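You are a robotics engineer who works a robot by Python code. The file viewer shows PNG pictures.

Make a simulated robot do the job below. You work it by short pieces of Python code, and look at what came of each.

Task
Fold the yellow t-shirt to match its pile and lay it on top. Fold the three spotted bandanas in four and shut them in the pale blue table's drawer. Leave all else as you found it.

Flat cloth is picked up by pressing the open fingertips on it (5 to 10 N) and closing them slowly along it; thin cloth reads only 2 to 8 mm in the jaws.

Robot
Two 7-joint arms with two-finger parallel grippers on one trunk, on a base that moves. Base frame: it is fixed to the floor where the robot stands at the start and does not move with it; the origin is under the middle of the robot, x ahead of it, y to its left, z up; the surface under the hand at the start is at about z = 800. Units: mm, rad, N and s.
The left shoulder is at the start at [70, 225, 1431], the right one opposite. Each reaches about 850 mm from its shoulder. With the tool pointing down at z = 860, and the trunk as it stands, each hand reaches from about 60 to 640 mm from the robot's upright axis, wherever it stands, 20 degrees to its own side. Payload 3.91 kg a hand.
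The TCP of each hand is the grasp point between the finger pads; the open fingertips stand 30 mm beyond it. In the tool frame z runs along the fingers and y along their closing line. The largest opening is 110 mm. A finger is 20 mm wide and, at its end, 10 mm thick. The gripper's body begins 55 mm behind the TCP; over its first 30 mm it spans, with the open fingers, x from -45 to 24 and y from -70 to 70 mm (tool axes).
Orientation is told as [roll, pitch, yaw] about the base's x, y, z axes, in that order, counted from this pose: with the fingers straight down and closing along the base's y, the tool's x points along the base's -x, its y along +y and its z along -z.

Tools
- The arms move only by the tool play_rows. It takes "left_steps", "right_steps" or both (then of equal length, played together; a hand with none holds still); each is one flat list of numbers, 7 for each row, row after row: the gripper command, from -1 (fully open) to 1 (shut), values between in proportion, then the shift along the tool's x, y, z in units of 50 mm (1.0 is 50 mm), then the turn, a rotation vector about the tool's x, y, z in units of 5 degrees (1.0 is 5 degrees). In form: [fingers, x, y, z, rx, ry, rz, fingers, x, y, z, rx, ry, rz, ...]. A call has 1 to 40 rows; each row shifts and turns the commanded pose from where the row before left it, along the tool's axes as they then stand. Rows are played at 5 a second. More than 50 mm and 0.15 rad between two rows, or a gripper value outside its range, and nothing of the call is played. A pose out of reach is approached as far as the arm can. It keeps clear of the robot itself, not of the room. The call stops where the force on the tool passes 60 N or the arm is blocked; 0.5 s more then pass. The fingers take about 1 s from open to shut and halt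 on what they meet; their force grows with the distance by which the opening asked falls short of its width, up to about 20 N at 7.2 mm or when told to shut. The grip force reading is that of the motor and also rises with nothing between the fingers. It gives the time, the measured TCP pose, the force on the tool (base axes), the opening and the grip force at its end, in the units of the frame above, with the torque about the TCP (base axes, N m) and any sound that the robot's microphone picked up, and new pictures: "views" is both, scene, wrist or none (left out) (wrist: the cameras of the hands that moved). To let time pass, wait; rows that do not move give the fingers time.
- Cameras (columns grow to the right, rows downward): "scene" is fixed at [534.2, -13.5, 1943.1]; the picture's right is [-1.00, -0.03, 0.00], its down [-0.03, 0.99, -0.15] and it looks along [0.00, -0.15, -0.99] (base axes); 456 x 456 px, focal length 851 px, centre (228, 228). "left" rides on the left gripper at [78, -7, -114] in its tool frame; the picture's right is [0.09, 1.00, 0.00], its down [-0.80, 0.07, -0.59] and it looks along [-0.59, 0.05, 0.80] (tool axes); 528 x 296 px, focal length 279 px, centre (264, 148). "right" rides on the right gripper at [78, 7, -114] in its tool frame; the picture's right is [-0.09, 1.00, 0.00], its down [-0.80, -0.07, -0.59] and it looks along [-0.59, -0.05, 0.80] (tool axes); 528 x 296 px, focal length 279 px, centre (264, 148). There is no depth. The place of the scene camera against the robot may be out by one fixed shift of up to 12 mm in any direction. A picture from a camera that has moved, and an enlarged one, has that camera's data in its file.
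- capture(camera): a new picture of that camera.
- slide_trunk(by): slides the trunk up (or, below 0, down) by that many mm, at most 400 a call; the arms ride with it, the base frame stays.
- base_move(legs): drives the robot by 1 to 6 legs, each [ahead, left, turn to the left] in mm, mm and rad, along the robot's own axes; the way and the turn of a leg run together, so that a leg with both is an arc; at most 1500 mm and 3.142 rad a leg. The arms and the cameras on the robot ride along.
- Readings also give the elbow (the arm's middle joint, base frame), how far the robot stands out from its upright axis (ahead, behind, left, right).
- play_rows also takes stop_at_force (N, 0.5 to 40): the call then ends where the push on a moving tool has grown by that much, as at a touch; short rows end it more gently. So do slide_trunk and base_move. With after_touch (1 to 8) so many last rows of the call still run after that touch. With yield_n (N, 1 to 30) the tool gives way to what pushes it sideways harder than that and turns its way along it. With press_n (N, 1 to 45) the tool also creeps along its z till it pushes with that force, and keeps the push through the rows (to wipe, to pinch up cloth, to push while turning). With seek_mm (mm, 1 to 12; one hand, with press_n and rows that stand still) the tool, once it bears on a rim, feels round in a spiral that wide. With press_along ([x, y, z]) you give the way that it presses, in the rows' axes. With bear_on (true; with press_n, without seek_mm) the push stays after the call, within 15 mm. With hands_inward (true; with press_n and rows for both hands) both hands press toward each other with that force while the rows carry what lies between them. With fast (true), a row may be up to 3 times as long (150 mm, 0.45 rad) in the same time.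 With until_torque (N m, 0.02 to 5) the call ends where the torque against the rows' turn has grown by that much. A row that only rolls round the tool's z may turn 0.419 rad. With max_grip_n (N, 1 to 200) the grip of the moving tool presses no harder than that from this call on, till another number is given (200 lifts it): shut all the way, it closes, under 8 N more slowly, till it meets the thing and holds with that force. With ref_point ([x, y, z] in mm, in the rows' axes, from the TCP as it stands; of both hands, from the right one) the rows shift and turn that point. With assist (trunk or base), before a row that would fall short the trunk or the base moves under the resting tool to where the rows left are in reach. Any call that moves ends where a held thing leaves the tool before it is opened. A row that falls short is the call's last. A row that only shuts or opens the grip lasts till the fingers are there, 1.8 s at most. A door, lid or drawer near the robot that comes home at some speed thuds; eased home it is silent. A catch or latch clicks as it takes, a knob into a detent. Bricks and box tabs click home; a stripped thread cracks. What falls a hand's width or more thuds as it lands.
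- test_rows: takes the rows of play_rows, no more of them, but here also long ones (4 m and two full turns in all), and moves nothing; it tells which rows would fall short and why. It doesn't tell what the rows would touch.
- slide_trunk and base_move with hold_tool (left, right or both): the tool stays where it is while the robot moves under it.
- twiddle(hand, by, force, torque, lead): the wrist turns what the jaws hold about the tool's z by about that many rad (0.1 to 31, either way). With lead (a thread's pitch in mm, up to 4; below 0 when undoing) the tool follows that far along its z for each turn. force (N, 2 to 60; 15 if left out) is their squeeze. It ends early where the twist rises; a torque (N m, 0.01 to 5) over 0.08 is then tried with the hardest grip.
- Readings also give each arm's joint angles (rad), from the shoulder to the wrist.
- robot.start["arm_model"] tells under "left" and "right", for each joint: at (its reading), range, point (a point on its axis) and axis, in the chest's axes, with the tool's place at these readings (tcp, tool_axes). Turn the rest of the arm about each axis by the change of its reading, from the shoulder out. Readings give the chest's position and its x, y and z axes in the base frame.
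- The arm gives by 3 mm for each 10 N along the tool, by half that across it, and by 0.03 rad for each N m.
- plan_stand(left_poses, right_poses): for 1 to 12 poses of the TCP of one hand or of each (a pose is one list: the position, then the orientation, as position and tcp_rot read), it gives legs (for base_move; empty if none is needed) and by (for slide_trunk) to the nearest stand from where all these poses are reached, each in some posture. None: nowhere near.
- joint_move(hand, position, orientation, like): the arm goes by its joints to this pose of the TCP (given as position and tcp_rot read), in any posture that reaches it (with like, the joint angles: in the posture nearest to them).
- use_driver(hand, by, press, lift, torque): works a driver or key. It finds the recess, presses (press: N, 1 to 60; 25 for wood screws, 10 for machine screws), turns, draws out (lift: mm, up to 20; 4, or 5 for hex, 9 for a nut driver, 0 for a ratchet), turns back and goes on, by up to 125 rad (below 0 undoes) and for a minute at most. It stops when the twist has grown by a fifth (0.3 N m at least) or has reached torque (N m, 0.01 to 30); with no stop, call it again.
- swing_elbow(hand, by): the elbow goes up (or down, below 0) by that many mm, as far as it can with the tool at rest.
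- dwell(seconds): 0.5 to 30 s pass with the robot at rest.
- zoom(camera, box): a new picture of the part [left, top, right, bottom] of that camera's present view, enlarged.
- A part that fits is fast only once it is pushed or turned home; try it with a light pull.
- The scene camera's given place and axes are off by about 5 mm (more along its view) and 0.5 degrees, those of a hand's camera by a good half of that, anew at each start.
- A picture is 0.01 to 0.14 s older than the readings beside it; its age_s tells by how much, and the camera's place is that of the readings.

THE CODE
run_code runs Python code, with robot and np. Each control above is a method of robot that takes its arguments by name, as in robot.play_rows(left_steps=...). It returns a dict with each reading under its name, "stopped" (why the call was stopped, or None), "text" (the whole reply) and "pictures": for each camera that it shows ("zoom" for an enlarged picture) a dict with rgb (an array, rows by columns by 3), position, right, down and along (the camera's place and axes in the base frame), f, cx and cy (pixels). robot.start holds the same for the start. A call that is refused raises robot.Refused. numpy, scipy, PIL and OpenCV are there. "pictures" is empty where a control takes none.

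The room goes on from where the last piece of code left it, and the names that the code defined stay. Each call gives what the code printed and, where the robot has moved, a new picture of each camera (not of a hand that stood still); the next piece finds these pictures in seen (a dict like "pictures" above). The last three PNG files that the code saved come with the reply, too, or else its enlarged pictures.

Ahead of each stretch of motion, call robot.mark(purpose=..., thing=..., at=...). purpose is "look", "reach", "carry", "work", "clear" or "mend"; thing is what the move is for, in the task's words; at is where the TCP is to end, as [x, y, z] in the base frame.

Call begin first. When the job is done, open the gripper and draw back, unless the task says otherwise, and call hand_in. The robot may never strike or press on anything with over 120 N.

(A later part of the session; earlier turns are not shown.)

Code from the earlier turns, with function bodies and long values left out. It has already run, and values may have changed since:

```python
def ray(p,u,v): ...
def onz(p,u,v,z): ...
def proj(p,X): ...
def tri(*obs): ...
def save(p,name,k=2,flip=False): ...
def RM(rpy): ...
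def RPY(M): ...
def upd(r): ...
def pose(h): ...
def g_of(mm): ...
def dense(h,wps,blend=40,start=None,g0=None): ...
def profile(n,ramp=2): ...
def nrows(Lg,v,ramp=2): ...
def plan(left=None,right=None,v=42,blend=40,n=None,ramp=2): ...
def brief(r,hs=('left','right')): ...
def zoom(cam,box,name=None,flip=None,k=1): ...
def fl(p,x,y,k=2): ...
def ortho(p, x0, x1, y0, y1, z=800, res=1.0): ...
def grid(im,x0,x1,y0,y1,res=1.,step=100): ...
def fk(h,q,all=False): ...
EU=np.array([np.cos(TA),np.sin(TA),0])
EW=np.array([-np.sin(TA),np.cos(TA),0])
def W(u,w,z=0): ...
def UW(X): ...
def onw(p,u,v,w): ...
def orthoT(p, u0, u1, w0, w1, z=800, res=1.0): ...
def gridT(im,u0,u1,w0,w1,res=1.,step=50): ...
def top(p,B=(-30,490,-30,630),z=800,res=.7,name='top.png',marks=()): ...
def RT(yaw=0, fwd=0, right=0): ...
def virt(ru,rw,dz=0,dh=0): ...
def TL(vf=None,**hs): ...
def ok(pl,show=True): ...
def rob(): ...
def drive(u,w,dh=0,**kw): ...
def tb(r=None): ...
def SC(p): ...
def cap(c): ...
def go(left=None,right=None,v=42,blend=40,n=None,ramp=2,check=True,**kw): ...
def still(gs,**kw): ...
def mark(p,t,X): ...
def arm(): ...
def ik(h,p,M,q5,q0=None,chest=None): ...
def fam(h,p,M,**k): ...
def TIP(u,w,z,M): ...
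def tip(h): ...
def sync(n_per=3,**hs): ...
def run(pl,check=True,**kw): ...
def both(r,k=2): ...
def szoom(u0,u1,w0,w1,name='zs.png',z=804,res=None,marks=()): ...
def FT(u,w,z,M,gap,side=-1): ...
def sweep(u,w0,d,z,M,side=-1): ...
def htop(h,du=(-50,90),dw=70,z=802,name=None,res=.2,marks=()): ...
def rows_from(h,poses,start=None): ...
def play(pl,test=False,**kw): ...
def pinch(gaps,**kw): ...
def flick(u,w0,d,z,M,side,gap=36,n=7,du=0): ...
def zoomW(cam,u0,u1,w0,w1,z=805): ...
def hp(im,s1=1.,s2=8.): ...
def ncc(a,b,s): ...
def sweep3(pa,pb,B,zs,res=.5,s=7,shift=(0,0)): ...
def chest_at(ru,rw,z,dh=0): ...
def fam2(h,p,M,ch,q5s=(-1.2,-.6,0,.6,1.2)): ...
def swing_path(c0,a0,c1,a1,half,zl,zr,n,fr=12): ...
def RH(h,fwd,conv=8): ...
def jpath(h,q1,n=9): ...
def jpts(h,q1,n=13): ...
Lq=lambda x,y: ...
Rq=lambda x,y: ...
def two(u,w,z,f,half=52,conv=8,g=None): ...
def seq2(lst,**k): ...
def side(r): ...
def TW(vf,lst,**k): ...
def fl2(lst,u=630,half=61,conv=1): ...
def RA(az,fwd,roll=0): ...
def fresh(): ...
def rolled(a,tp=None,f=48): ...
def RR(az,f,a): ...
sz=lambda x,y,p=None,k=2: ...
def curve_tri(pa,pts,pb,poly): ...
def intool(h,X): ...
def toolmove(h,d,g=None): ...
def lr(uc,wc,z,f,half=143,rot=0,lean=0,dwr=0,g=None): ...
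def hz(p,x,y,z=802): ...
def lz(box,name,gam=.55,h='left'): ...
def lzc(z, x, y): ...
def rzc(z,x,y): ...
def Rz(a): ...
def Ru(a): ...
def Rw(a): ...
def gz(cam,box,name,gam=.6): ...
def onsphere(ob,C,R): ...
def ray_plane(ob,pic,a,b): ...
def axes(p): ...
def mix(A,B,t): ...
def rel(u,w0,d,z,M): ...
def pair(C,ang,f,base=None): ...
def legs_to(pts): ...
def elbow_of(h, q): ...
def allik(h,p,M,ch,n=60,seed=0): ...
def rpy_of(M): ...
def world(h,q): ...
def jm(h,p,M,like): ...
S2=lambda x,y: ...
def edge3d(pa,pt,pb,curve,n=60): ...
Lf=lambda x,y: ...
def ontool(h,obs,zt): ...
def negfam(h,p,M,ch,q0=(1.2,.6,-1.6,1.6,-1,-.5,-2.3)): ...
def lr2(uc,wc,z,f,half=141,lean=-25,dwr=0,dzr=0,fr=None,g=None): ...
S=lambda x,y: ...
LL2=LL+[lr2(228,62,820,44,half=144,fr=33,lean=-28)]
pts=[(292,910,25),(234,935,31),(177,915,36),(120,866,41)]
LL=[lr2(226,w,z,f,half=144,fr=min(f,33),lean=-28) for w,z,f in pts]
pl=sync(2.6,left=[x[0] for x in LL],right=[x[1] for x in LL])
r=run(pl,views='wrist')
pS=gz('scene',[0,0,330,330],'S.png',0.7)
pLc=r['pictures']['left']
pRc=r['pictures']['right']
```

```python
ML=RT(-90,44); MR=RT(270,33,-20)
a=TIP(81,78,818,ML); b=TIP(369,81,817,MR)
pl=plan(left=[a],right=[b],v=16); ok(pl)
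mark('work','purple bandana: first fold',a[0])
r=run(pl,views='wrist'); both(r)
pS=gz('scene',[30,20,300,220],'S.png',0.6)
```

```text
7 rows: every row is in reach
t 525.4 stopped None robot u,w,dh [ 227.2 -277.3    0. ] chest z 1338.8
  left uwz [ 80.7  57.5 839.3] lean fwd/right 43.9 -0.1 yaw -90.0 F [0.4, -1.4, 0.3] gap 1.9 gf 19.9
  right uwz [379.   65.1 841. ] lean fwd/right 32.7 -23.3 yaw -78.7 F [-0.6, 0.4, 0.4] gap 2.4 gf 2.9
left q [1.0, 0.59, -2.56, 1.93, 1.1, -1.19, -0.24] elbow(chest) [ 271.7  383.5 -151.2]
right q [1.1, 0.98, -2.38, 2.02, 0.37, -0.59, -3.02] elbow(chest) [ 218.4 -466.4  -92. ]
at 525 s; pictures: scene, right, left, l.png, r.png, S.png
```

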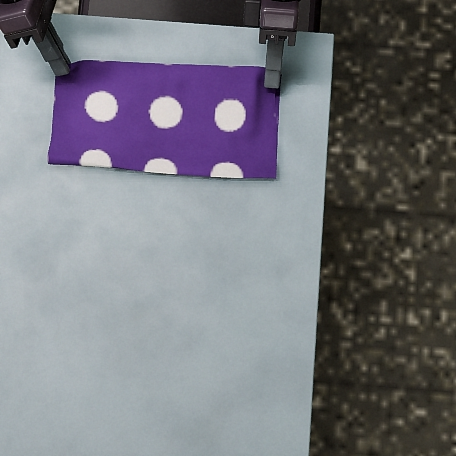

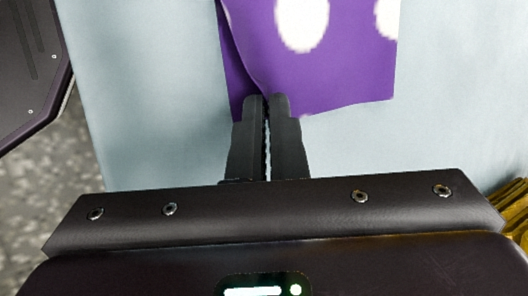

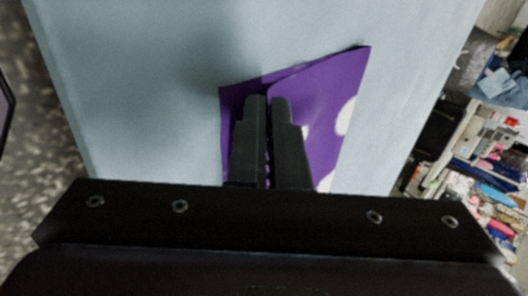

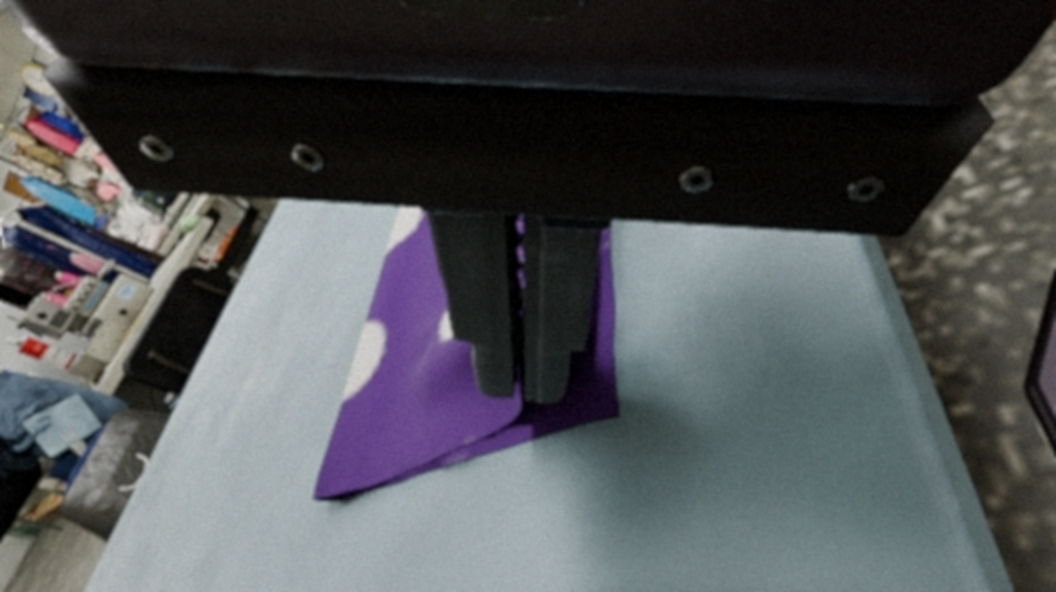

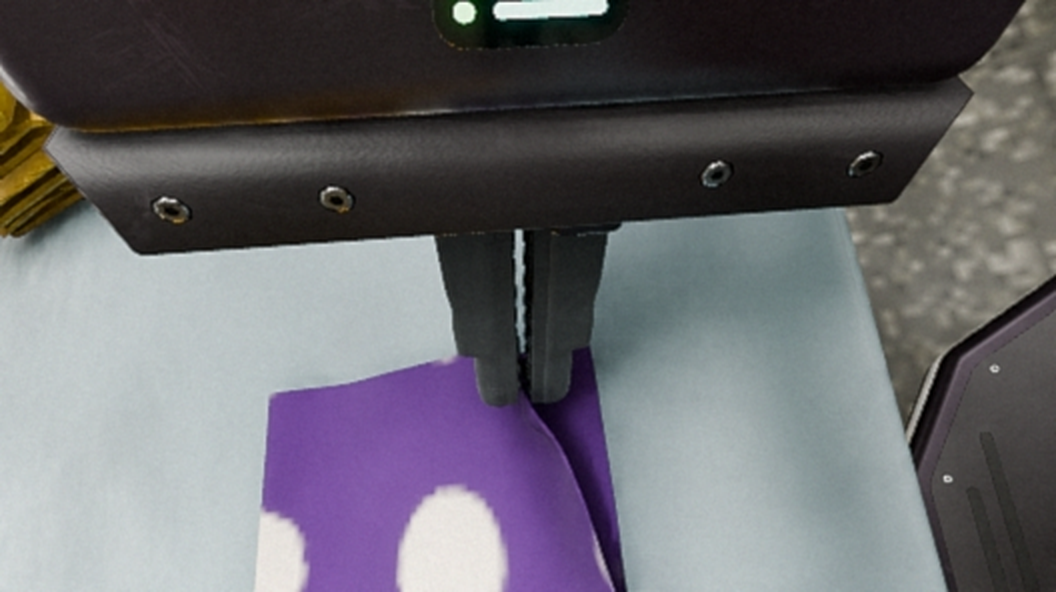

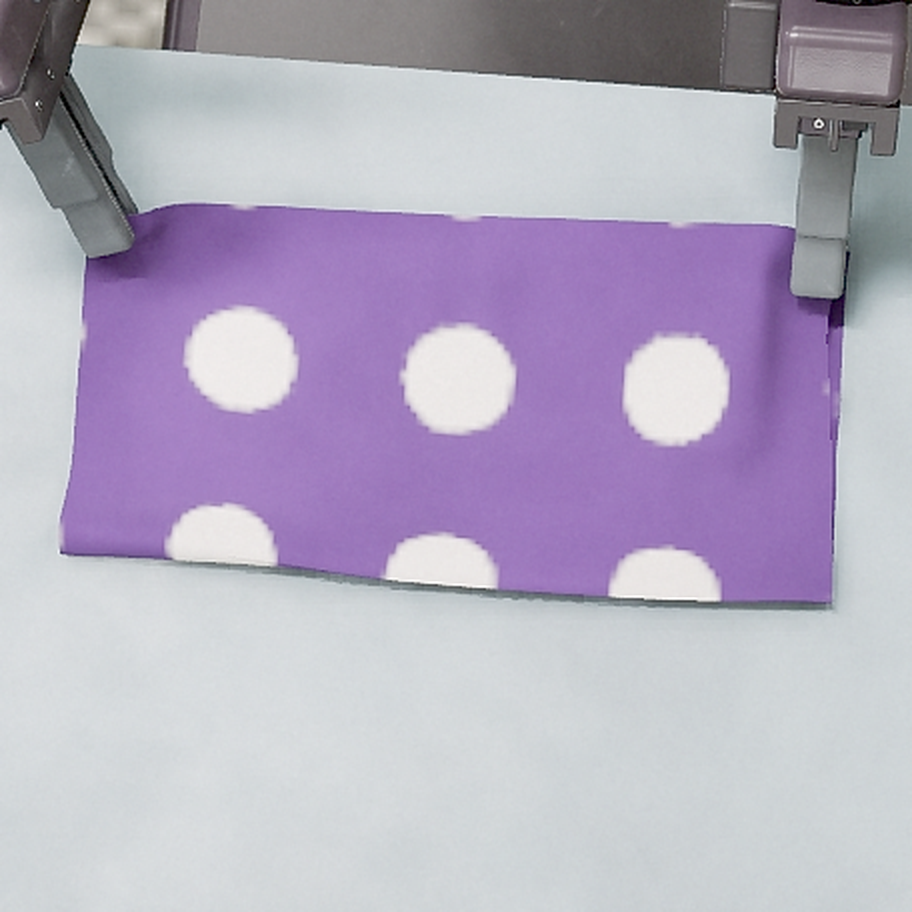

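```python
S=lambda x,y:(pS,x/2,y/2)
for q,z in [((245,205),808),((467,215),806),((682,223),810),((61,553),806),((440,587),806),((832,602),806)]:
    print(q,UW(onz(*S(*q),z)).round(1))
g=g_of(16)
pL_,ML=pose('left'); pR_,MR=pose('right')
def back(p,M,dw,dz,g,M2=None): return (p+dw*EW+np.array([0,0,dz]),M if M2 is None else M2,g)
L=[back(pL_,ML,0,1,g)]*3+[back(pL_,ML,-6,2,g),back(pL_,ML,-16,4,g),back(pL_,ML,-30,10,g),back(pL_,ML,-42,24,g),back(pL_,ML,-46,45,g),back(pL_,ML,-46,62,g)]
def bR(dw,du,dz,y): 
    M=RT(y,33,-20); T=pR_+30*MR[:,2]+dw*EW+du*EU+np.array([0,0,dz]); return (T-30*M[:,2],M,g)
R=[bR(0,0,1,269)]*3+[bR(-5,2,3,268),bR(-13,6,6,266),bR(-24,11,13,263),bR(-33,15,26,259),bR(-36,16,46,254),bR(-36,16,62,250)]
pl={'left':L,'right':R}; ok(pl)
mark('clear','purple bandana',L[-1][0])
r=run(pl,views='wrist'); both(r)
pS=gz('scene',[30,20,300,220],'S.png',0.6)
```

```text
(245, 205) [319.5  60.4 808. ]
(467, 215) [228.2  56.4 806. ]
(682, 223) [139.5  54.  810. ]
(61, 553) [378.8 211.9 806. ]
(440, 587) [224.6 213.3 806. ]
(832, 602) [ 66.3 206.4 806. ]
    9 rows: every row is in reach
t 527.7 stopped None robot u,w,dh [ 227.2 -277.3    0. ] chest z 1339.4
  left uwz [ 80.9  11.3 901.7] lean fwd/right 43.8 0.1 yaw -90.0 F [-0.5, -3.0, -0.6] gap 15.8 gf 0.1
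  right uwz [395.   28.8 902.8] lean fwd/right 33.2 -23.4 yaw -97.3 F [-1.7, -0.2, -0.6] gap 16.3 gf 0.0
left q [0.28, 0.83, -1.86, 2.17, 1.45, -0.88, -1.17] elbow(chest) [ 122.4  434.6 -208.4]
right q [1.01, 1.28, -2.26, 2.28, 0.34, -0.6, -2.89] elbow(chest) [ 148.  -507.3  -64. ]
at 528 s; pictures: scene, right, left, l.png, r.png, S.png
```

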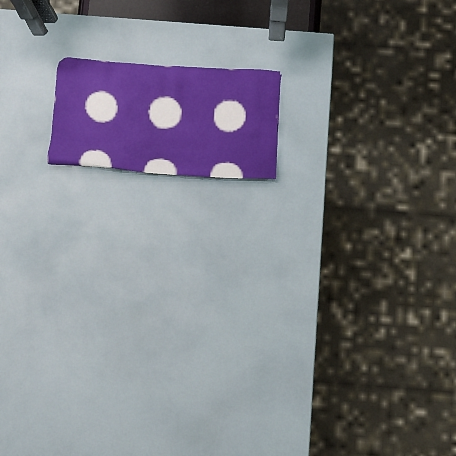

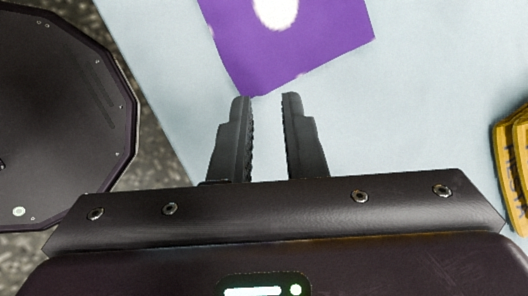

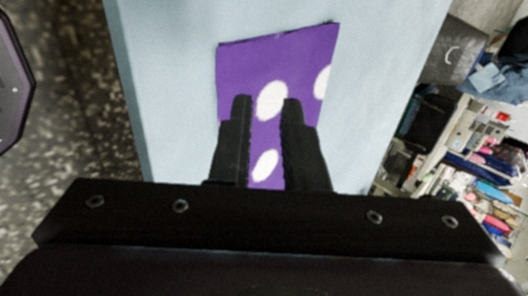

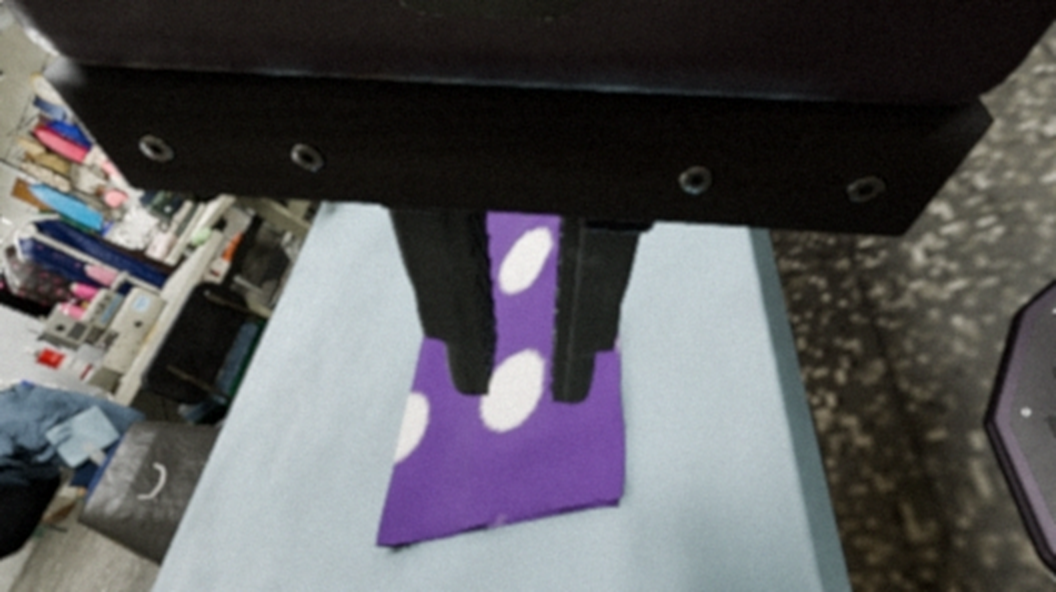

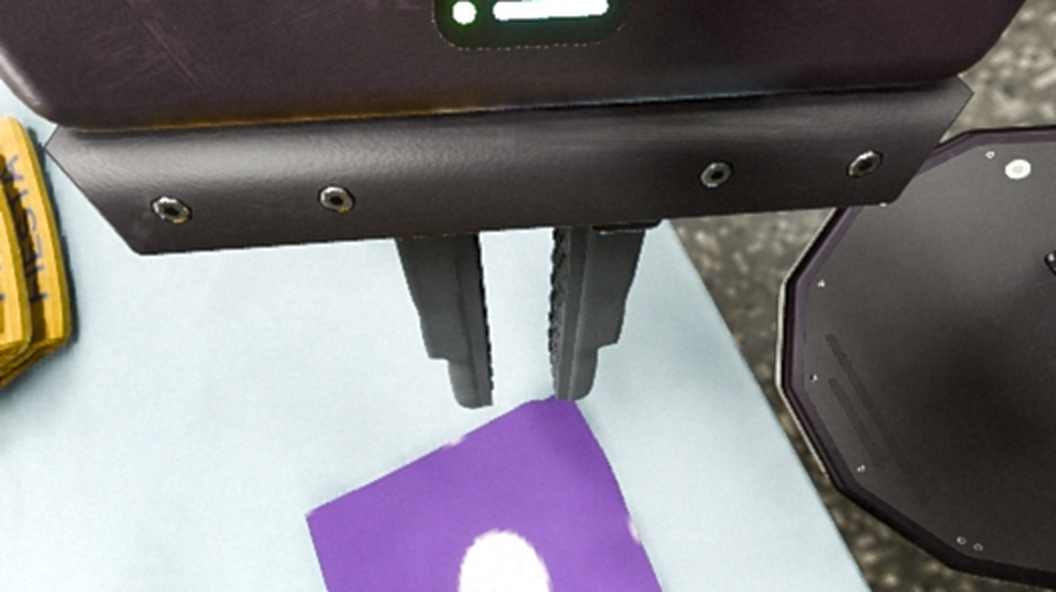

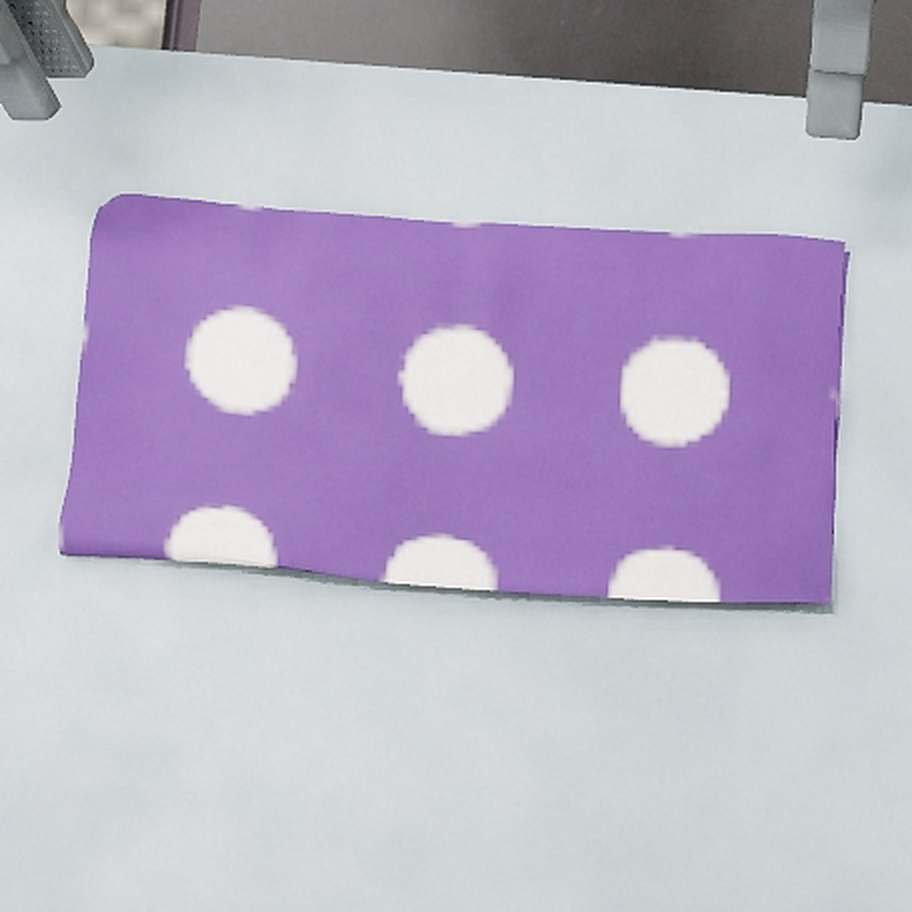

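```python
for (ru,rw,cz) in [(227,-277,1339)]:
  for f in (40,55,70):
    for w in (-47,-150,-250,-340):
        print(f,w,end=' '); fam2('right',W(695,w,730),RT(90,f),chest_at(ru,rw,cz))
top(cap('scene'),B=(30,430,0,260),z=804,res=.45,name='top.png')
```

```text
40 -47    q5 -1.2: q1 0.13 q2 -0.15 q4 1.24 q6 -0.93 q7 -2.40 X | q5 -0.6: q1 -0.69 q2 0.25 q4 1.38 q6 -0.03 q7 -1.43 | q5 0.0: q1 -0.85 q2 0.74 q4 1.43 q6 0.12 q7 -0.83 | q5 0.6: q1 -0.38 q2 1.18 q4 1.38 q6 -0.03 q7 -0.24 | q5 1.2: q1 0.82 q2 0.57 q4 1.24 q6 -0.93 q7 0.74 X
40 -150    q5 -1.2: q1 -0.40 q2 -0.11 q4 1.22 q6 -0.37 q7 -2.05 | q5 -0.6: q1 -0.89 q2 0.22 q4 1.37 q6 0.18 q7 -1.46 | q5 0.0: q1 -1.05 q2 0.61 q4 1.42 q6 0.30 q7 -0.96 | q5 0.6: q1 -0.90 q2 1.00 q4 1.37 q6 0.18 q7 -0.45 | q5 1.2: q1 0.28 q2 1.05 q4 1.22 q6 -0.37 q7 0.14
40 -250    q5 -1.2: q1 -0.66 q2 -0.02 q4 1.08 q6 -0.05 q7 -2.05 | q5 -0.6: q1 -1.02 q2 0.22 q4 1.25 q6 0.41 q7 -1.52 | q5 0.0: q1 -1.16 q2 0.51 q4 1.31 q6 0.51 q7 -1.05 X | q5 0.6: q1 -1.09 q2 0.81 q4 1.25 q6 0.41 q7 -0.57 | q5 1.2: q1 -0.45 q2 1.02 q4 1.08 q6 -0.05 q7 -0.04
40 -340    q5 -1.2: q1 -0.82 q2 0.13 q4 0.81 q6 0.26 q7 -2.14 | q5 -0.6: q1 -1.08 q2 0.27 q4 1.04 q6 0.66 q7 -1.59 | q5 0.0: q1 -1.18 q2 0.44 q4 1.11 q6 0.74 q7 -1.11 X | q5 0.6: q1 -1.12 q2 0.63 q4 1.04 q6 0.66 q7 -0.63 | q5 1.2: q1 -0.80 q2 0.79 q4 0.80 q6 0.26 q7 -0.08
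55 -47    q5 -1.2: q1 -0.24 q2 -0.03 q4 1.03 q6 -0.21 q7 -2.14 | q5 -0.6: q1 -0.65 q2 0.23 q4 1.21 q6 0.34 q7 -1.54 | q5 0.0: q1 -0.78 q2 0.53 q4 1.26 q6 0.45 q7 -1.03 | q5 0.6: q1 -0.67 q2 0.85 q4 1.21 q6 0.34 q7 -0.52 | q5 1.2: q1 0.11 q2 0.99 q4 1.03 q6 -0.21 q7 0.08
55 -150    q5 -1.2: q1 -0.53 q2 0.06 q4 0.96 q6 0.15 q7 -2.08 | q5 -0.6: q1 -0.83 q2 0.24 q4 1.16 q6 0.56 q7 -1.56 | q5 0.0: q1 -0.94 q2 0.46 q4 1.21 q6 0.65 q7 -1.09 | q5 0.6: q1 -0.89 q2 0.70 q4 1.16 q6 0.56 q7 -0.62 | q5 1.2: q1 -0.47 q2 0.90 q4 0.96 q6 0.15 q7 -0.09
55 -250    q5 -1.2: q1 -0.72 q2 0.21 q4 0.72 q6 0.53 q7 -2.14 | q5 -0.6: q1 -0.93 q2 0.28 q4 0.98 q6 0.82 q7 -1.61 | q5 0.0: q1 -1.01 q2 0.41 q4 1.05 q6 0.88 q7 -1.13 | q5 0.6: q1 -0.97 q2 0.55 q4 0.98 q6 0.82 q7 -0.66 | q5 1.2: q1 -0.74 q2 0.66 q4 0.72 q6 0.54 q7 -0.13
55 -340    q5 -1.2: q1 -0.63 q2 0.49 q4 0.13 q6 1.20 q7 -2.26 X | q5 -0.6: q1 -0.91 q2 0.37 q4 0.65 q6 1.13 q7 -1.67 | q5 0.0: q1 -0.98 q2 0.38 q4 0.77 q6 1.14 q7 -1.17 | q5 0.6: q1 -0.91 q2 0.40 q4 0.65 q6 1.13 q7 -0.66 | q5 1.2: q1 -0.63 q2 0.32 q4 0.13 q6 1.20 q7 -0.08 X
70 -47    q5 -1.2: q1 -0.34 q2 0.22 q4 0.65 q6 0.43 q7 -2.19 | q5 -0.6: q1 -0.56 q2 0.29 q4 0.93 q6 0.76 q7 -1.62 | q5 0.0: q1 -0.65 q2 0.42 q4 1.01 q6 0.83 q7 -1.13 | q5 0.6: q1 -0.59 q2 0.57 q4 0.93 q6 0.76 q7 -0.64 | q5 1.2: q1 -0.33 q2 0.66 q4 0.64 q6 0.43 q7 -0.07
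70 -150    q5 -1.2: q1 -0.50 q2 0.37 q4 0.46 q6 0.88 q7 -2.20 | q5 -0.6: q1 -0.70 q2 0.32 q4 0.84 q6 1.00 q7 -1.64 | q5 0.0: q1 -0.77 q2 0.38 q4 0.92 q6 1.03 q7 -1.15 | q5 0.6: q1 -0.72 q2 0.46 q4 0.84 q6 1.00 q7 -0.67 | q5 1.2: q1 -0.50 q2 0.46 q4 0.46 q6 0.89 q7 -0.10
70 -250    q5 -1.2: q1 -0.48 q2 0.49 q4 0.13 q6 1.40 q7 -2.26 X | q5 -0.6: q1 -0.70 q2 0.40 q4 0.52 q6 1.33 q7 -1.69 | q5 0.0: q1 -0.78 q2 0.36 q4 0.67 q6 1.30 q7 -1.18 | q5 0.6: q1 -0.69 q2 0.35 q4 0.52 q6 1.33 q7 -0.66 | q5 1.2: q1 -0.47 q2 0.29 q4 0.13 q6 1.40 q7 -0.09 X
70 -340    q5 -1.2: q1 -0.62 q2 0.47 q4 0.13 q6 1.48 q7 -2.28 X | q5 -0.6: q1 -0.60 q2 0.43 q4 0.12 q6 1.62 q7 -1.73 X | q5 0.0: q1 -0.59 q2 0.37 q4 0.12 q6 1.64 q7 -1.19 X | q5 0.6: q1 -0.59 q2 0.30 q4 0.12 q6 1.62 q7 -0.66 X | q5 1.2: q1 -0.60 q2 0.26 q4 0.13 q6 1.48 q7 -0.11 X
at 528 s; pictures: top.png
```

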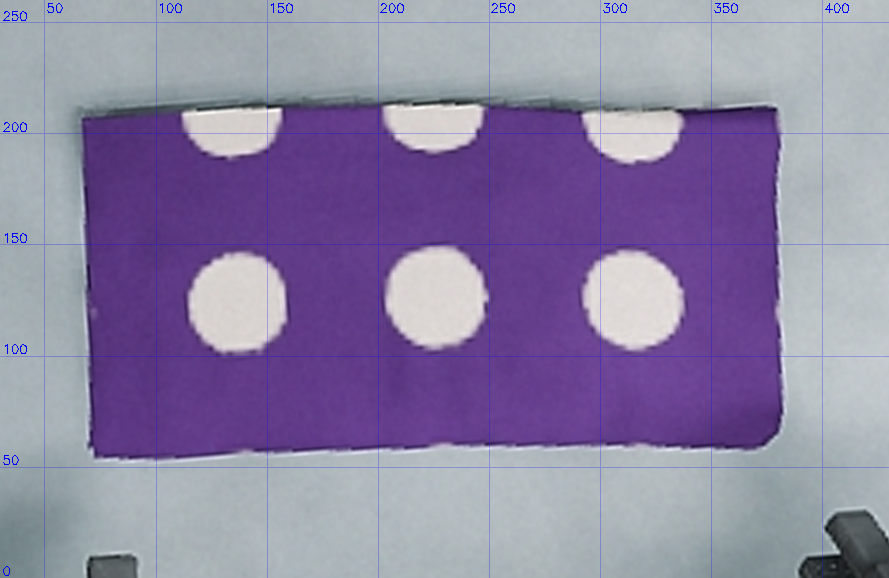

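```python
M3=RT(90,50); H=W(700,-47,730); P3=H-95*M3[:,2]
ws=[(*TIP(480,-15,905,RT(205,35,-10)),g_of(24)),(*TIP(610,-85,875,RT(145,42,0)),g_of(32)),(P3,M3,g_of(36))]
pl=plan(right=ws,v=46,blend=60); print(len(pl['right'])); ok(pl)
```

```text
23
    23 rows: every row is in reach
at 528 s; pictures: scene
```

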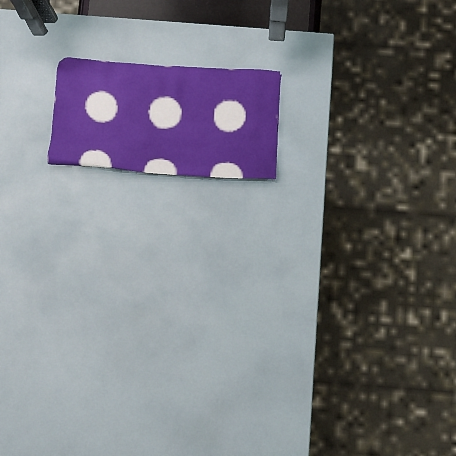

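```python
mark('reach',"the pale blue table's drawer",P3)
r=run(pl,views='wrist'); both(r)
```

```text
t 532.8 stopped None robot u,w,dh [ 227.2 -277.3    0. ] chest z 1340.1
  left uwz [ 81.3  11.3 901.9] lean fwd/right 43.9 0.3 yaw -90.0 F [-0.5, -1.7, 1.1] gap 15.8 gf 0.0
  right uwz [ 700.7 -118.9  790.9] lean fwd/right 49.8 -0.0 yaw 90.0 F [-2.3, -0.8, -0.7] gap 35.3 gf 0.0
left q [0.28, 0.84, -1.86, 2.17, 1.45, -0.88, -1.16] elbow(chest) [ 122.8  436.4 -208.5]
right q [0.07, 1.22, -2.08, 1.38, 1.3, -0.19, -0.07] elbow(chest) [  67.2 -499.8 -117.5]
at 533 s; pictures: scene, right, r.png
```

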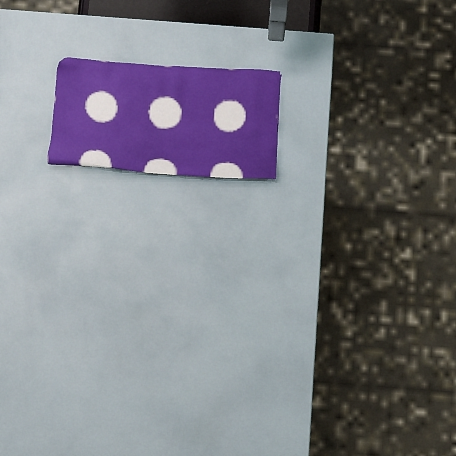

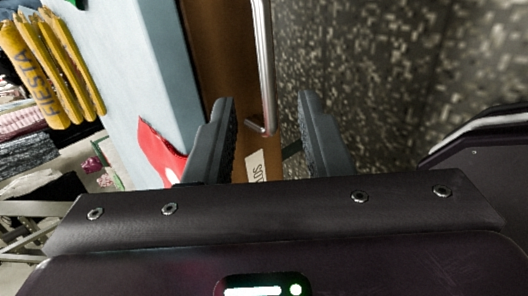

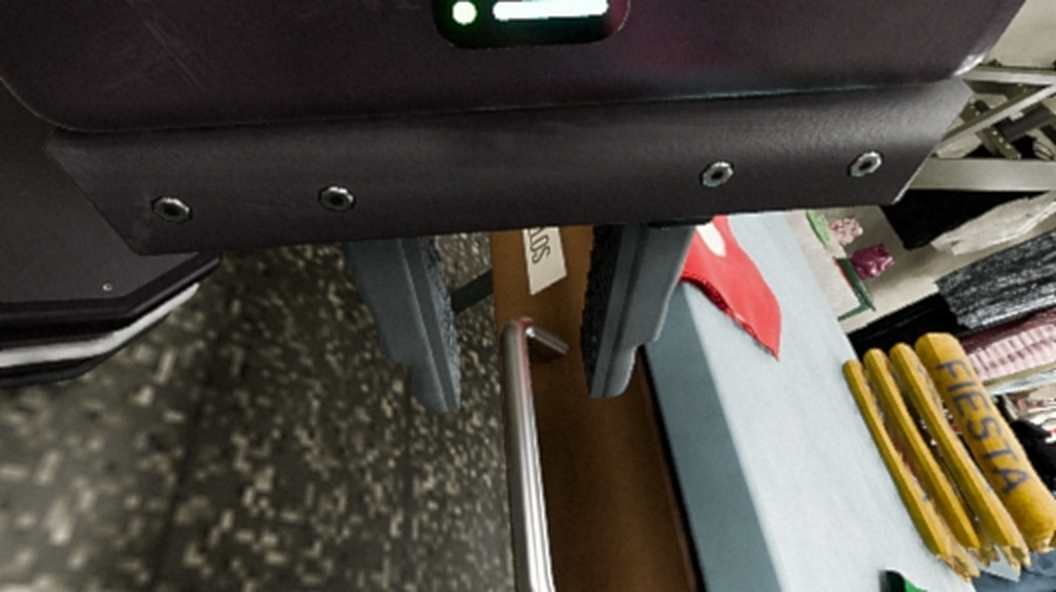

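```python
pH=r['pictures']['right']
for w in (-9,-5,0):
    print('root',w,UW(onw(*fl(pH,563,349),w)).round(1))
for q in [(517,330),(527,460),(535,585)]:
    print(q,[UW(onw(*fl(pH,*q),w)).round(1) for w in (-40,-47,-54)])
print('table edge top',UW(onz(*fl(pH,740,490),800.3)).round(1),'under',UW(onw(*fl(pH,680,490),-9)).round(1),'drawer top',UW(onw(*fl(pH,671,490),-9)).round(1),'drawer bottom',UW(onw(*fl(pH,495,280),-9)).round(1))
print('red corner',UW(onz(*fl(pH,688,280),805)).round(1))
pHz=gz('right',[210,0,310,160],'R.png',0.6)
```

```text
root -9 [214.5 470.  729.2]
root -5 [211.5 473.8 726.6]
root 0 [207.7 478.6 723.3]
(517, 330) [array([216.9, 439. , 725.8]), array([223. , 432.3, 731.4]), array([229.1, 425.6, 736.9])]
(527, 460) [array([278. , 442.1, 724.9]), array([281.6, 435.3, 730.5]), array([285.2, 428.5, 736.1])]
(535, 585) [array([322.5, 444.4, 723.6]), array([324.3, 437.5, 729.2]), array([326. , 430.5, 734.8])]
table edge top [730.2 -29.8 800.3] under [295.1 474.  771.6] drawer top [294.2 474.  768.1] drawer bottom [147.3 466.6 688. ]
red corner [648.8 -28.7 805. ]
at 533 s; pictures: R.png
```

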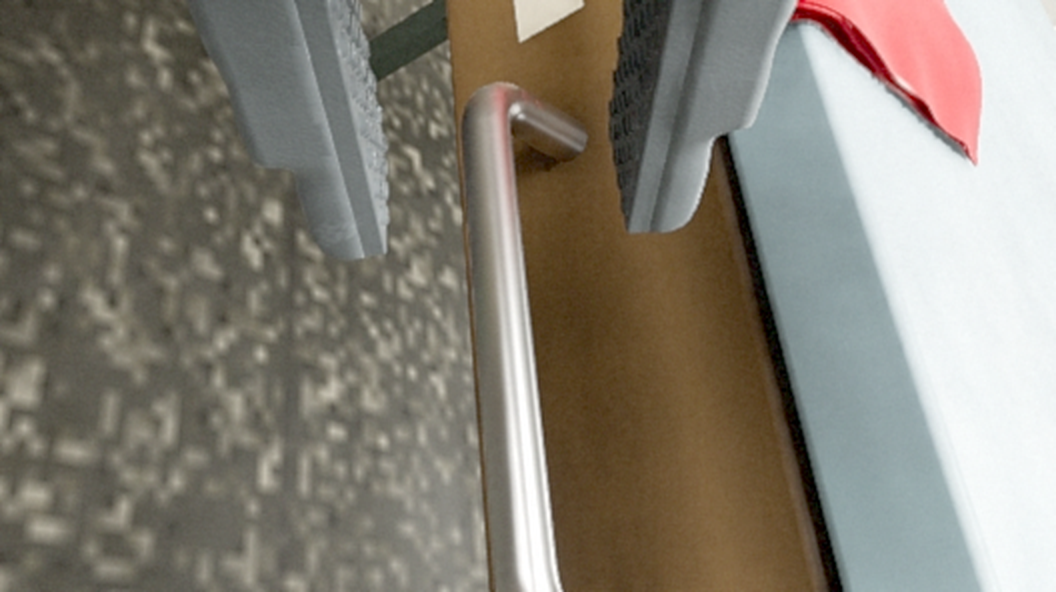

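```python
P4=H-48*M3[:,2]
mark('reach',"the pale blue table's drawer",P4)
r=go(right=[(P4,M3,g_of(30))],n=4,views='wrist'); both(r)
pH2=r['pictures']['right']
```

```text
t 534.3 stopped None robot u,w,dh [ 227.2 -277.3    0. ] chest z 1340.1
  left uwz [ 81.4  11.3 901.8] lean fwd/right 43.9 0.0 yaw -89.9 F [-0.4, -1.6, 1.1] gap 15.8 gf 0.1
  right uwz [700.1 -83.4 760.6] lean fwd/right 50.2 -0.4 yaw 90.1 F [-2.4, -1.7, -1.7] gap 29.3 gf 0.0
at 534 s; pictures: scene, right, r.png
```

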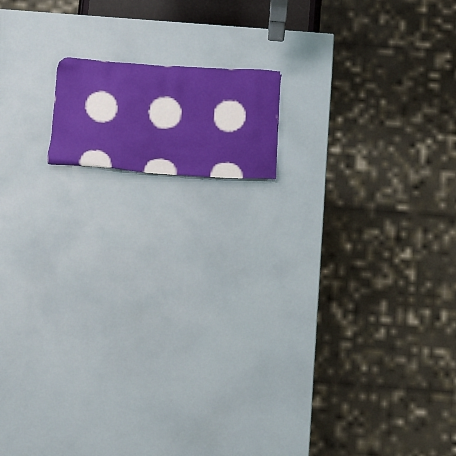

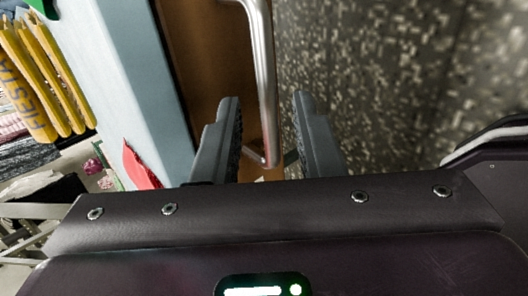

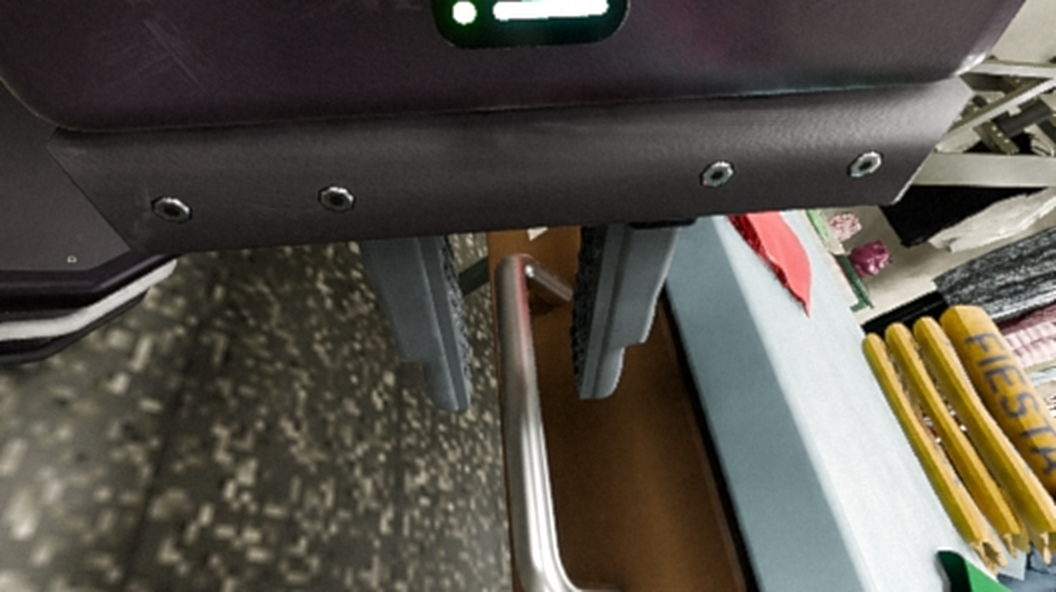

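```python
for nm,a,b in [('bar end',(517,327),(515,265)),('label',(531,294),(530,240)),('root',(563,349),(571,297)),('red tip',(779,359),(809,316))]:
    X,e=tri(fl(pH,*a),fl(pH2,*b)); print(nm,UW(X).round(1),np.round(e,1),intool('right',X).round(1))
def line2(o1,o2):
    # line along u seen in two pictures -> (w,z)
    A=[];b=[]
    for ob in (o1,o2):
        o,d=ray(*ob); O=UW(o); dw=d@EW; dz=d[2]; n=np.array([dz,-dw]); n/=np.linalg.norm(n); A.append(n); b.append(n@O[1:])
    return np.linalg.solve(np.array(A),np.array(b))
print('top edge',line2(fl(pH,740,490),fl(pH2,822,490)).round(1),'lower edge',line2(fl(pH,680,490),fl(pH2,735,490)).round(1))
```

```text
bar end [636.5 -39.  725.4] [0.2 0.2] [-63.3  -1.2  26.9]
label [593.1  -6.5 711.7] [0.1 0.1] [-106.6  -11.4   60.8]
root [636.1  -5.3 727.7] [0.9 0.9] [-63.7 -24.6  51.4]
red tip [629.1 108.9 799.4] [0.1 0.1] [ -70.9 -152.8   93.2]
top edge [-29.4 800.2] lower edge [-29.5 780.6]
at 534 s; pictures: none, as the robot has not moved
```

```python
p,M=pose('right'); P5=p+M@np.array([0,-1,41])
mark('reach',"the pale blue table's drawer",P5)
r=go(right=[(P5,M3,g_of(25))],n=5,stop_at_force=8,max_grip_n=200)
if r['stopped'] is None:
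    r=still({'right':[1.,1.]},views='wrist'); both(r)
```

```text
t 536.3 stopped None robot u,w,dh [ 227.2 -277.3    0. ] chest z 1340.1
  left uwz [ 81.3  11.3 901.8] lean fwd/right 43.9 0.1 yaw -89.9 F [-0.4, -1.7, 1.1] gap 15.8 gf 0.1
  right uwz [699.7 -52.1 734.8] lean fwd/right 49.7 -0.1 yaw 90.1 F [-1.8, -1.1, -1.0] gap 26.4 gf 0.0
t 537.5 stopped None robot u,w,dh [ 227.2 -277.3    0. ] chest z 1340.1
  left uwz [ 81.3  11.3 901.9] lean fwd/right 43.9 0.1 yaw -89.9 F [-0.5, -1.7, 1.0] gap 15.8 gf 0.2
  right uwz [700.3 -51.6 734.8] lean fwd/right 49.6 -0.1 yaw 90.2 F [-2.0, -1.8, -1.4] gap 11.8 gf 19.8
at 538 s; pictures: scene, right, r.png
```

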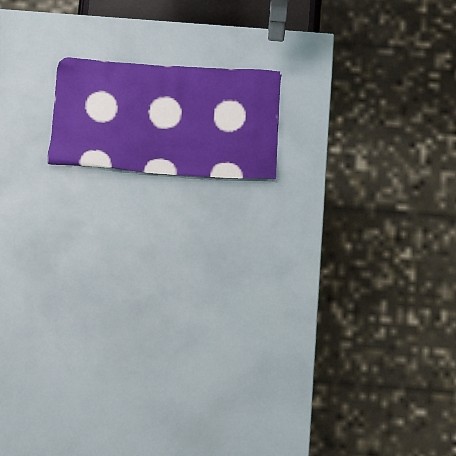

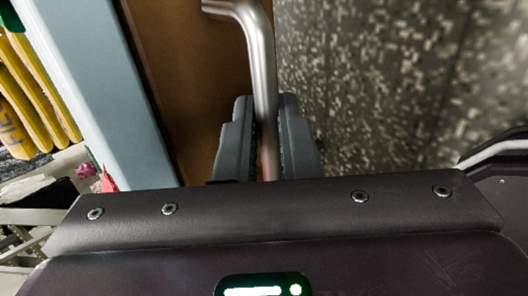

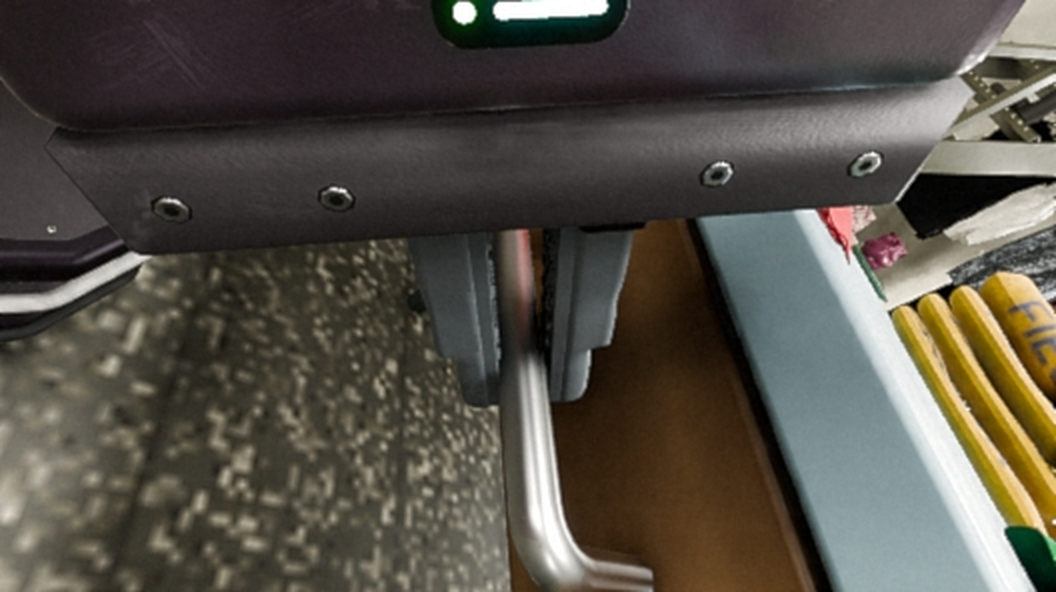

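```python
pH3=r['pictures']['right']
for q in [(695,220),(765,400),(832,588)]: print(UW(onz(*fl(pH3,*q),780.6)).round(1))
for q in [(800,215),(900,370),(1020,575)]: print(UW(onz(*fl(pH3,*q),799)).round(1))
p,M=pose('right')
pl={'right':[(p-EW*d,M,1.) for d in np.linspace(0,300,31)[1:]]}; ok(pl)
```

```text
[696.9 -47.9 780.6]
[738.6 -44.7 780.6]
[768.4 -45.9 780.6]
[707.1 -46.1 799. ]
[712.7  30.5 799. ]
[758.7  96.  799. ]
    30 rows: every row is in reach
at 538 s; pictures: scene
```

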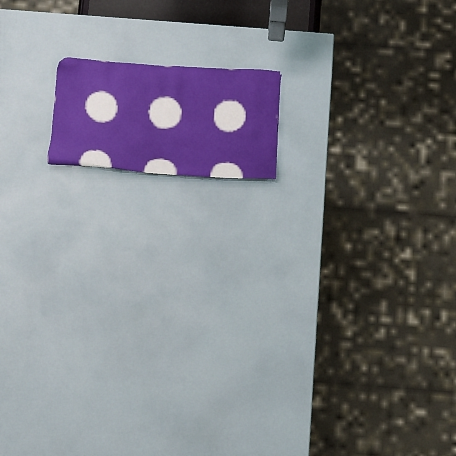

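```python
pl={'right':[(p-EW*d,M,1.) for d in np.linspace(0,270,28)[1:]]}
mark('work',"the pale blue table's drawer: open it",p-270*EW)
r=run(pl,views='wrist',yield_n=8,stop_at_force=22); both(r); print(r['text'][:600])
```

```text
t 548.8 stopped None robot u,w,dh [ 227.2 -277.3    0. ] chest z 1336.5
  left uwz [ 80.8  10.6 902. ] lean fwd/right 43.9 0.1 yaw -89.9 F [-0.3, -1.5, 0.7] gap 15.8 gf 0.0
  right uwz [ 700.9 -320.8  735. ] lean fwd/right 49.7 -0.1 yaw 90.3 F [0.0, 3.1, 1.6] gap 11.8 gf 20.4
left q [0.28, 0.84, -1.86, 2.18, 1.46, -0.88, -1.18] elbow(chest) [ 123.7  435.7 -208.6]
right q [-0.68, 0.48, -1.11, 0.22, 1.44, 0.46, 0.21] elbow(chest) [ -95.2 -347.  -218.4]
t: 548.8
left_position: [481.2, -461.0, 902.0]
left_tcp_rot: [0.766, -0.004, -0.049]
left_ft_force: [-0.3, -1.5, 0.7]
left_moment: [0.27, -0.03, 0.01]
left_finger_gap: 15.8
left_grasp_force: 0.0
left_joint angles: [0.279, 0.836, -1.855, 2.182, 1.464, -0.88, -1.182]
left_elbow: [184.0, -604.0, 1128.0]
right_position: [1083.8, -823.4, 735.0]
right_tcp_rot: [-0.867, 0.004, 3.096]
right_ft_force: [0.0, 3.1, 1.6]
right_moment: [0.25, -0.42, 0.27]
right_finger_gap: 11.8
right_grasp_force: 20.4
right_joint angles: [-0.679, 0.482, -1.11, 0.225, 1.435, 0.456, 0.209]
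right_elbow: [954.0, -864.0, 1118.0]
at 549 s; pictures: scene, right, r.png
```

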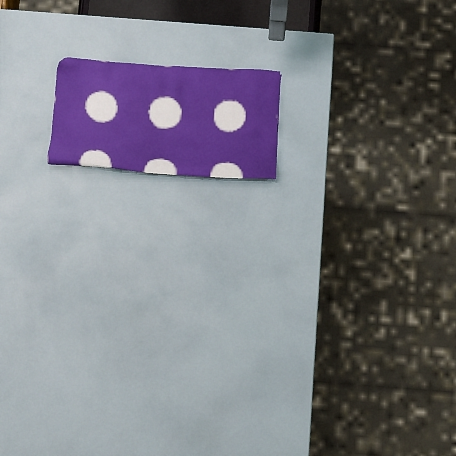

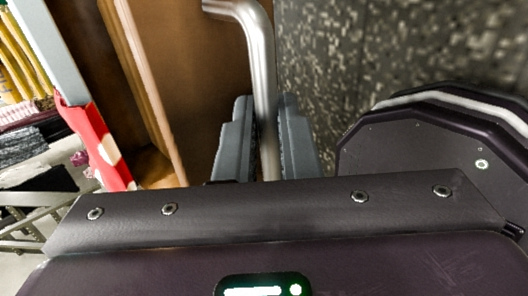

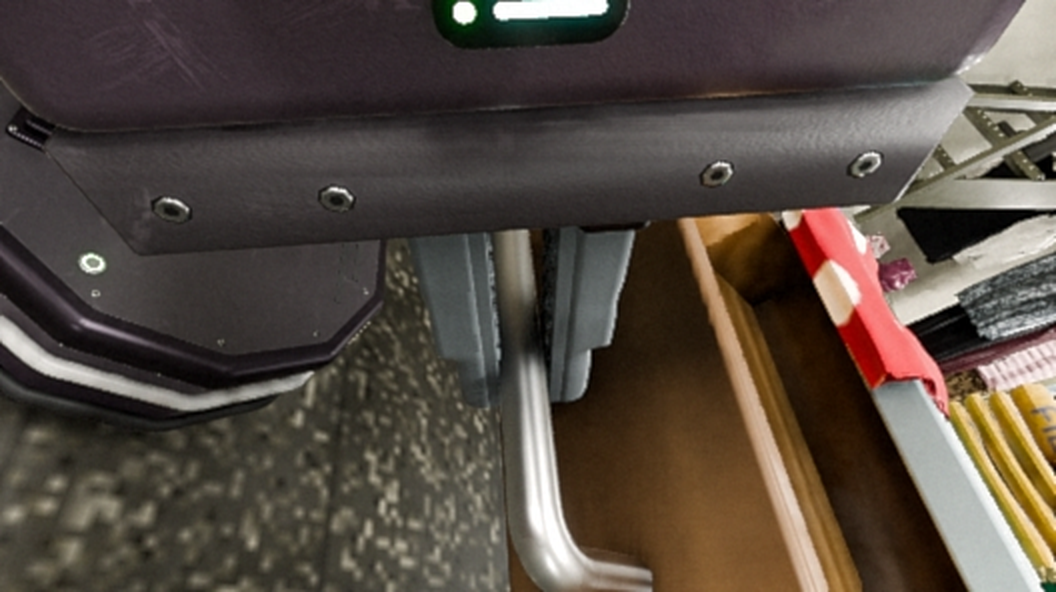

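```python
p,M=pose('right'); B=p+14*M[:,2]
pl={'right':[]}
for t in np.linspace(0,1,11)[1:]:
    Mi=Ru(-14*t)@M; pl['right'].append((B-EW*70*t-14*Mi[:,2],Mi,1.))
print(np.degrees(np.arccos(-pl['right'][-1][1][2,2]))); ok(pl)
mark('work',"the pale blue table's drawer: open it",pl['right'][-1][0])
r=run(pl,views='wrist',stop_at_force=12); both(r)
```

```text
35.67585387189337
    10 rows: every row is in reach
t 550.0 stopped stopped in row 3 (right hand): the force on the tool changed by as much as was asked; the commanded pose now lies on the row's line, as far along as the tool got robot u,w,dh [ 227.1 -277.5   -0. ] chest z 1336.8
  left uwz [ 80.9  10.6 901.9] lean fwd/right 43.9 0.2 yaw -90.0 F [-0.1, -0.8, 0.7] gap 15.8 gf 0.0
  right uwz [ 700.9 -321.9  735.1] lean fwd/right 49.4 -0.4 yaw 90.5 F [-1.5, 3.1, 0.0] gap 11.8 gf 19.8
   stopped in row 3 (right hand): the force on the tool changed by as much as was asked; the commanded pose now lies on the row's line, as far along as the tool got
left q [0.28, 0.84, -1.86, 2.18, 1.46, -0.88, -1.18] elbow(chest) [ 123.5  435.5 -208.9]
right q [-0.7, 0.52, -1.12, 0.31, 1.42, 0.44, 0.17] elbow(chest) [ -96.4 -359.3 -210.7]
at 550 s; pictures: scene, r.png
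```

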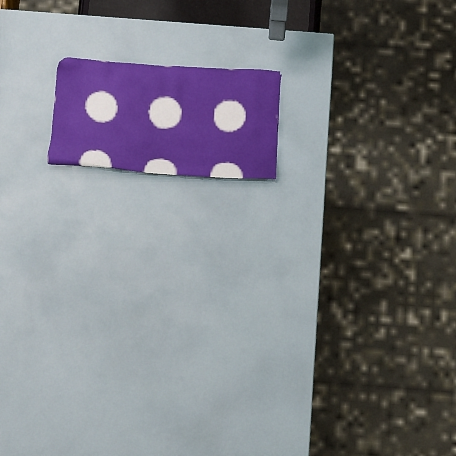

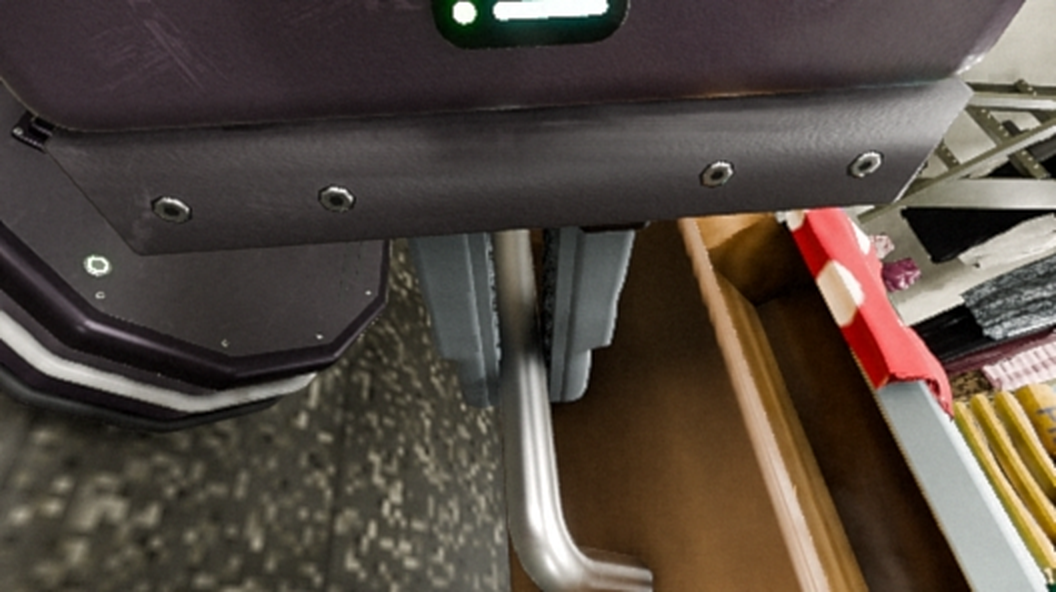

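```python
p,M=pose('right'); B=p+14*M[:,2]
pl={'right':[]}
for t in np.linspace(0,1,13)[1:]:
    Mi=Ru(-13*min(1,t*1.3))@M; pl['right'].append((B-EW*68*t-14*Mi[:,2],Mi,1.))
mark('work',"the pale blue table's drawer: open it",pl['right'][-1][0])
r=run(pl,views='wrist',stop_at_force=20); both(r)
```

```text
t 551.4 stopped stopped in row 4 (right hand): the force on the tool changed by as much as was asked; the commanded pose now lies on the row's line, as far along as the tool got robot u,w,dh [ 227.2 -277.3    0. ] chest z 1337.1
  left uwz [ 80.8  10.5 901.8] lean fwd/right 43.9 0.1 yaw -89.9 F [-0.6, -0.8, 0.3] gap 15.8 gf 0.1
  right uwz [ 701.2 -322.6  736.4] lean fwd/right 47.5 -0.3 yaw 90.5 F [-2.6, 3.8, 0.2] gap 11.8 gf 19.9
   stopped in row 4 (right hand): the force on the tool changed by as much as was asked; the commanded pose now lies on the row's line, as far along as the tool got
left q [0.28, 0.84, -1.86, 2.18, 1.46, -0.88, -1.18] elbow(chest) [ 123.8  435.5 -208.2]
right q [-0.72, 0.64, -1.24, 0.5, 1.39, 0.3, 0.1] elbow(chest) [ -91.4 -388.9 -193. ]
at 551 s; pictures: scene, r.png
```

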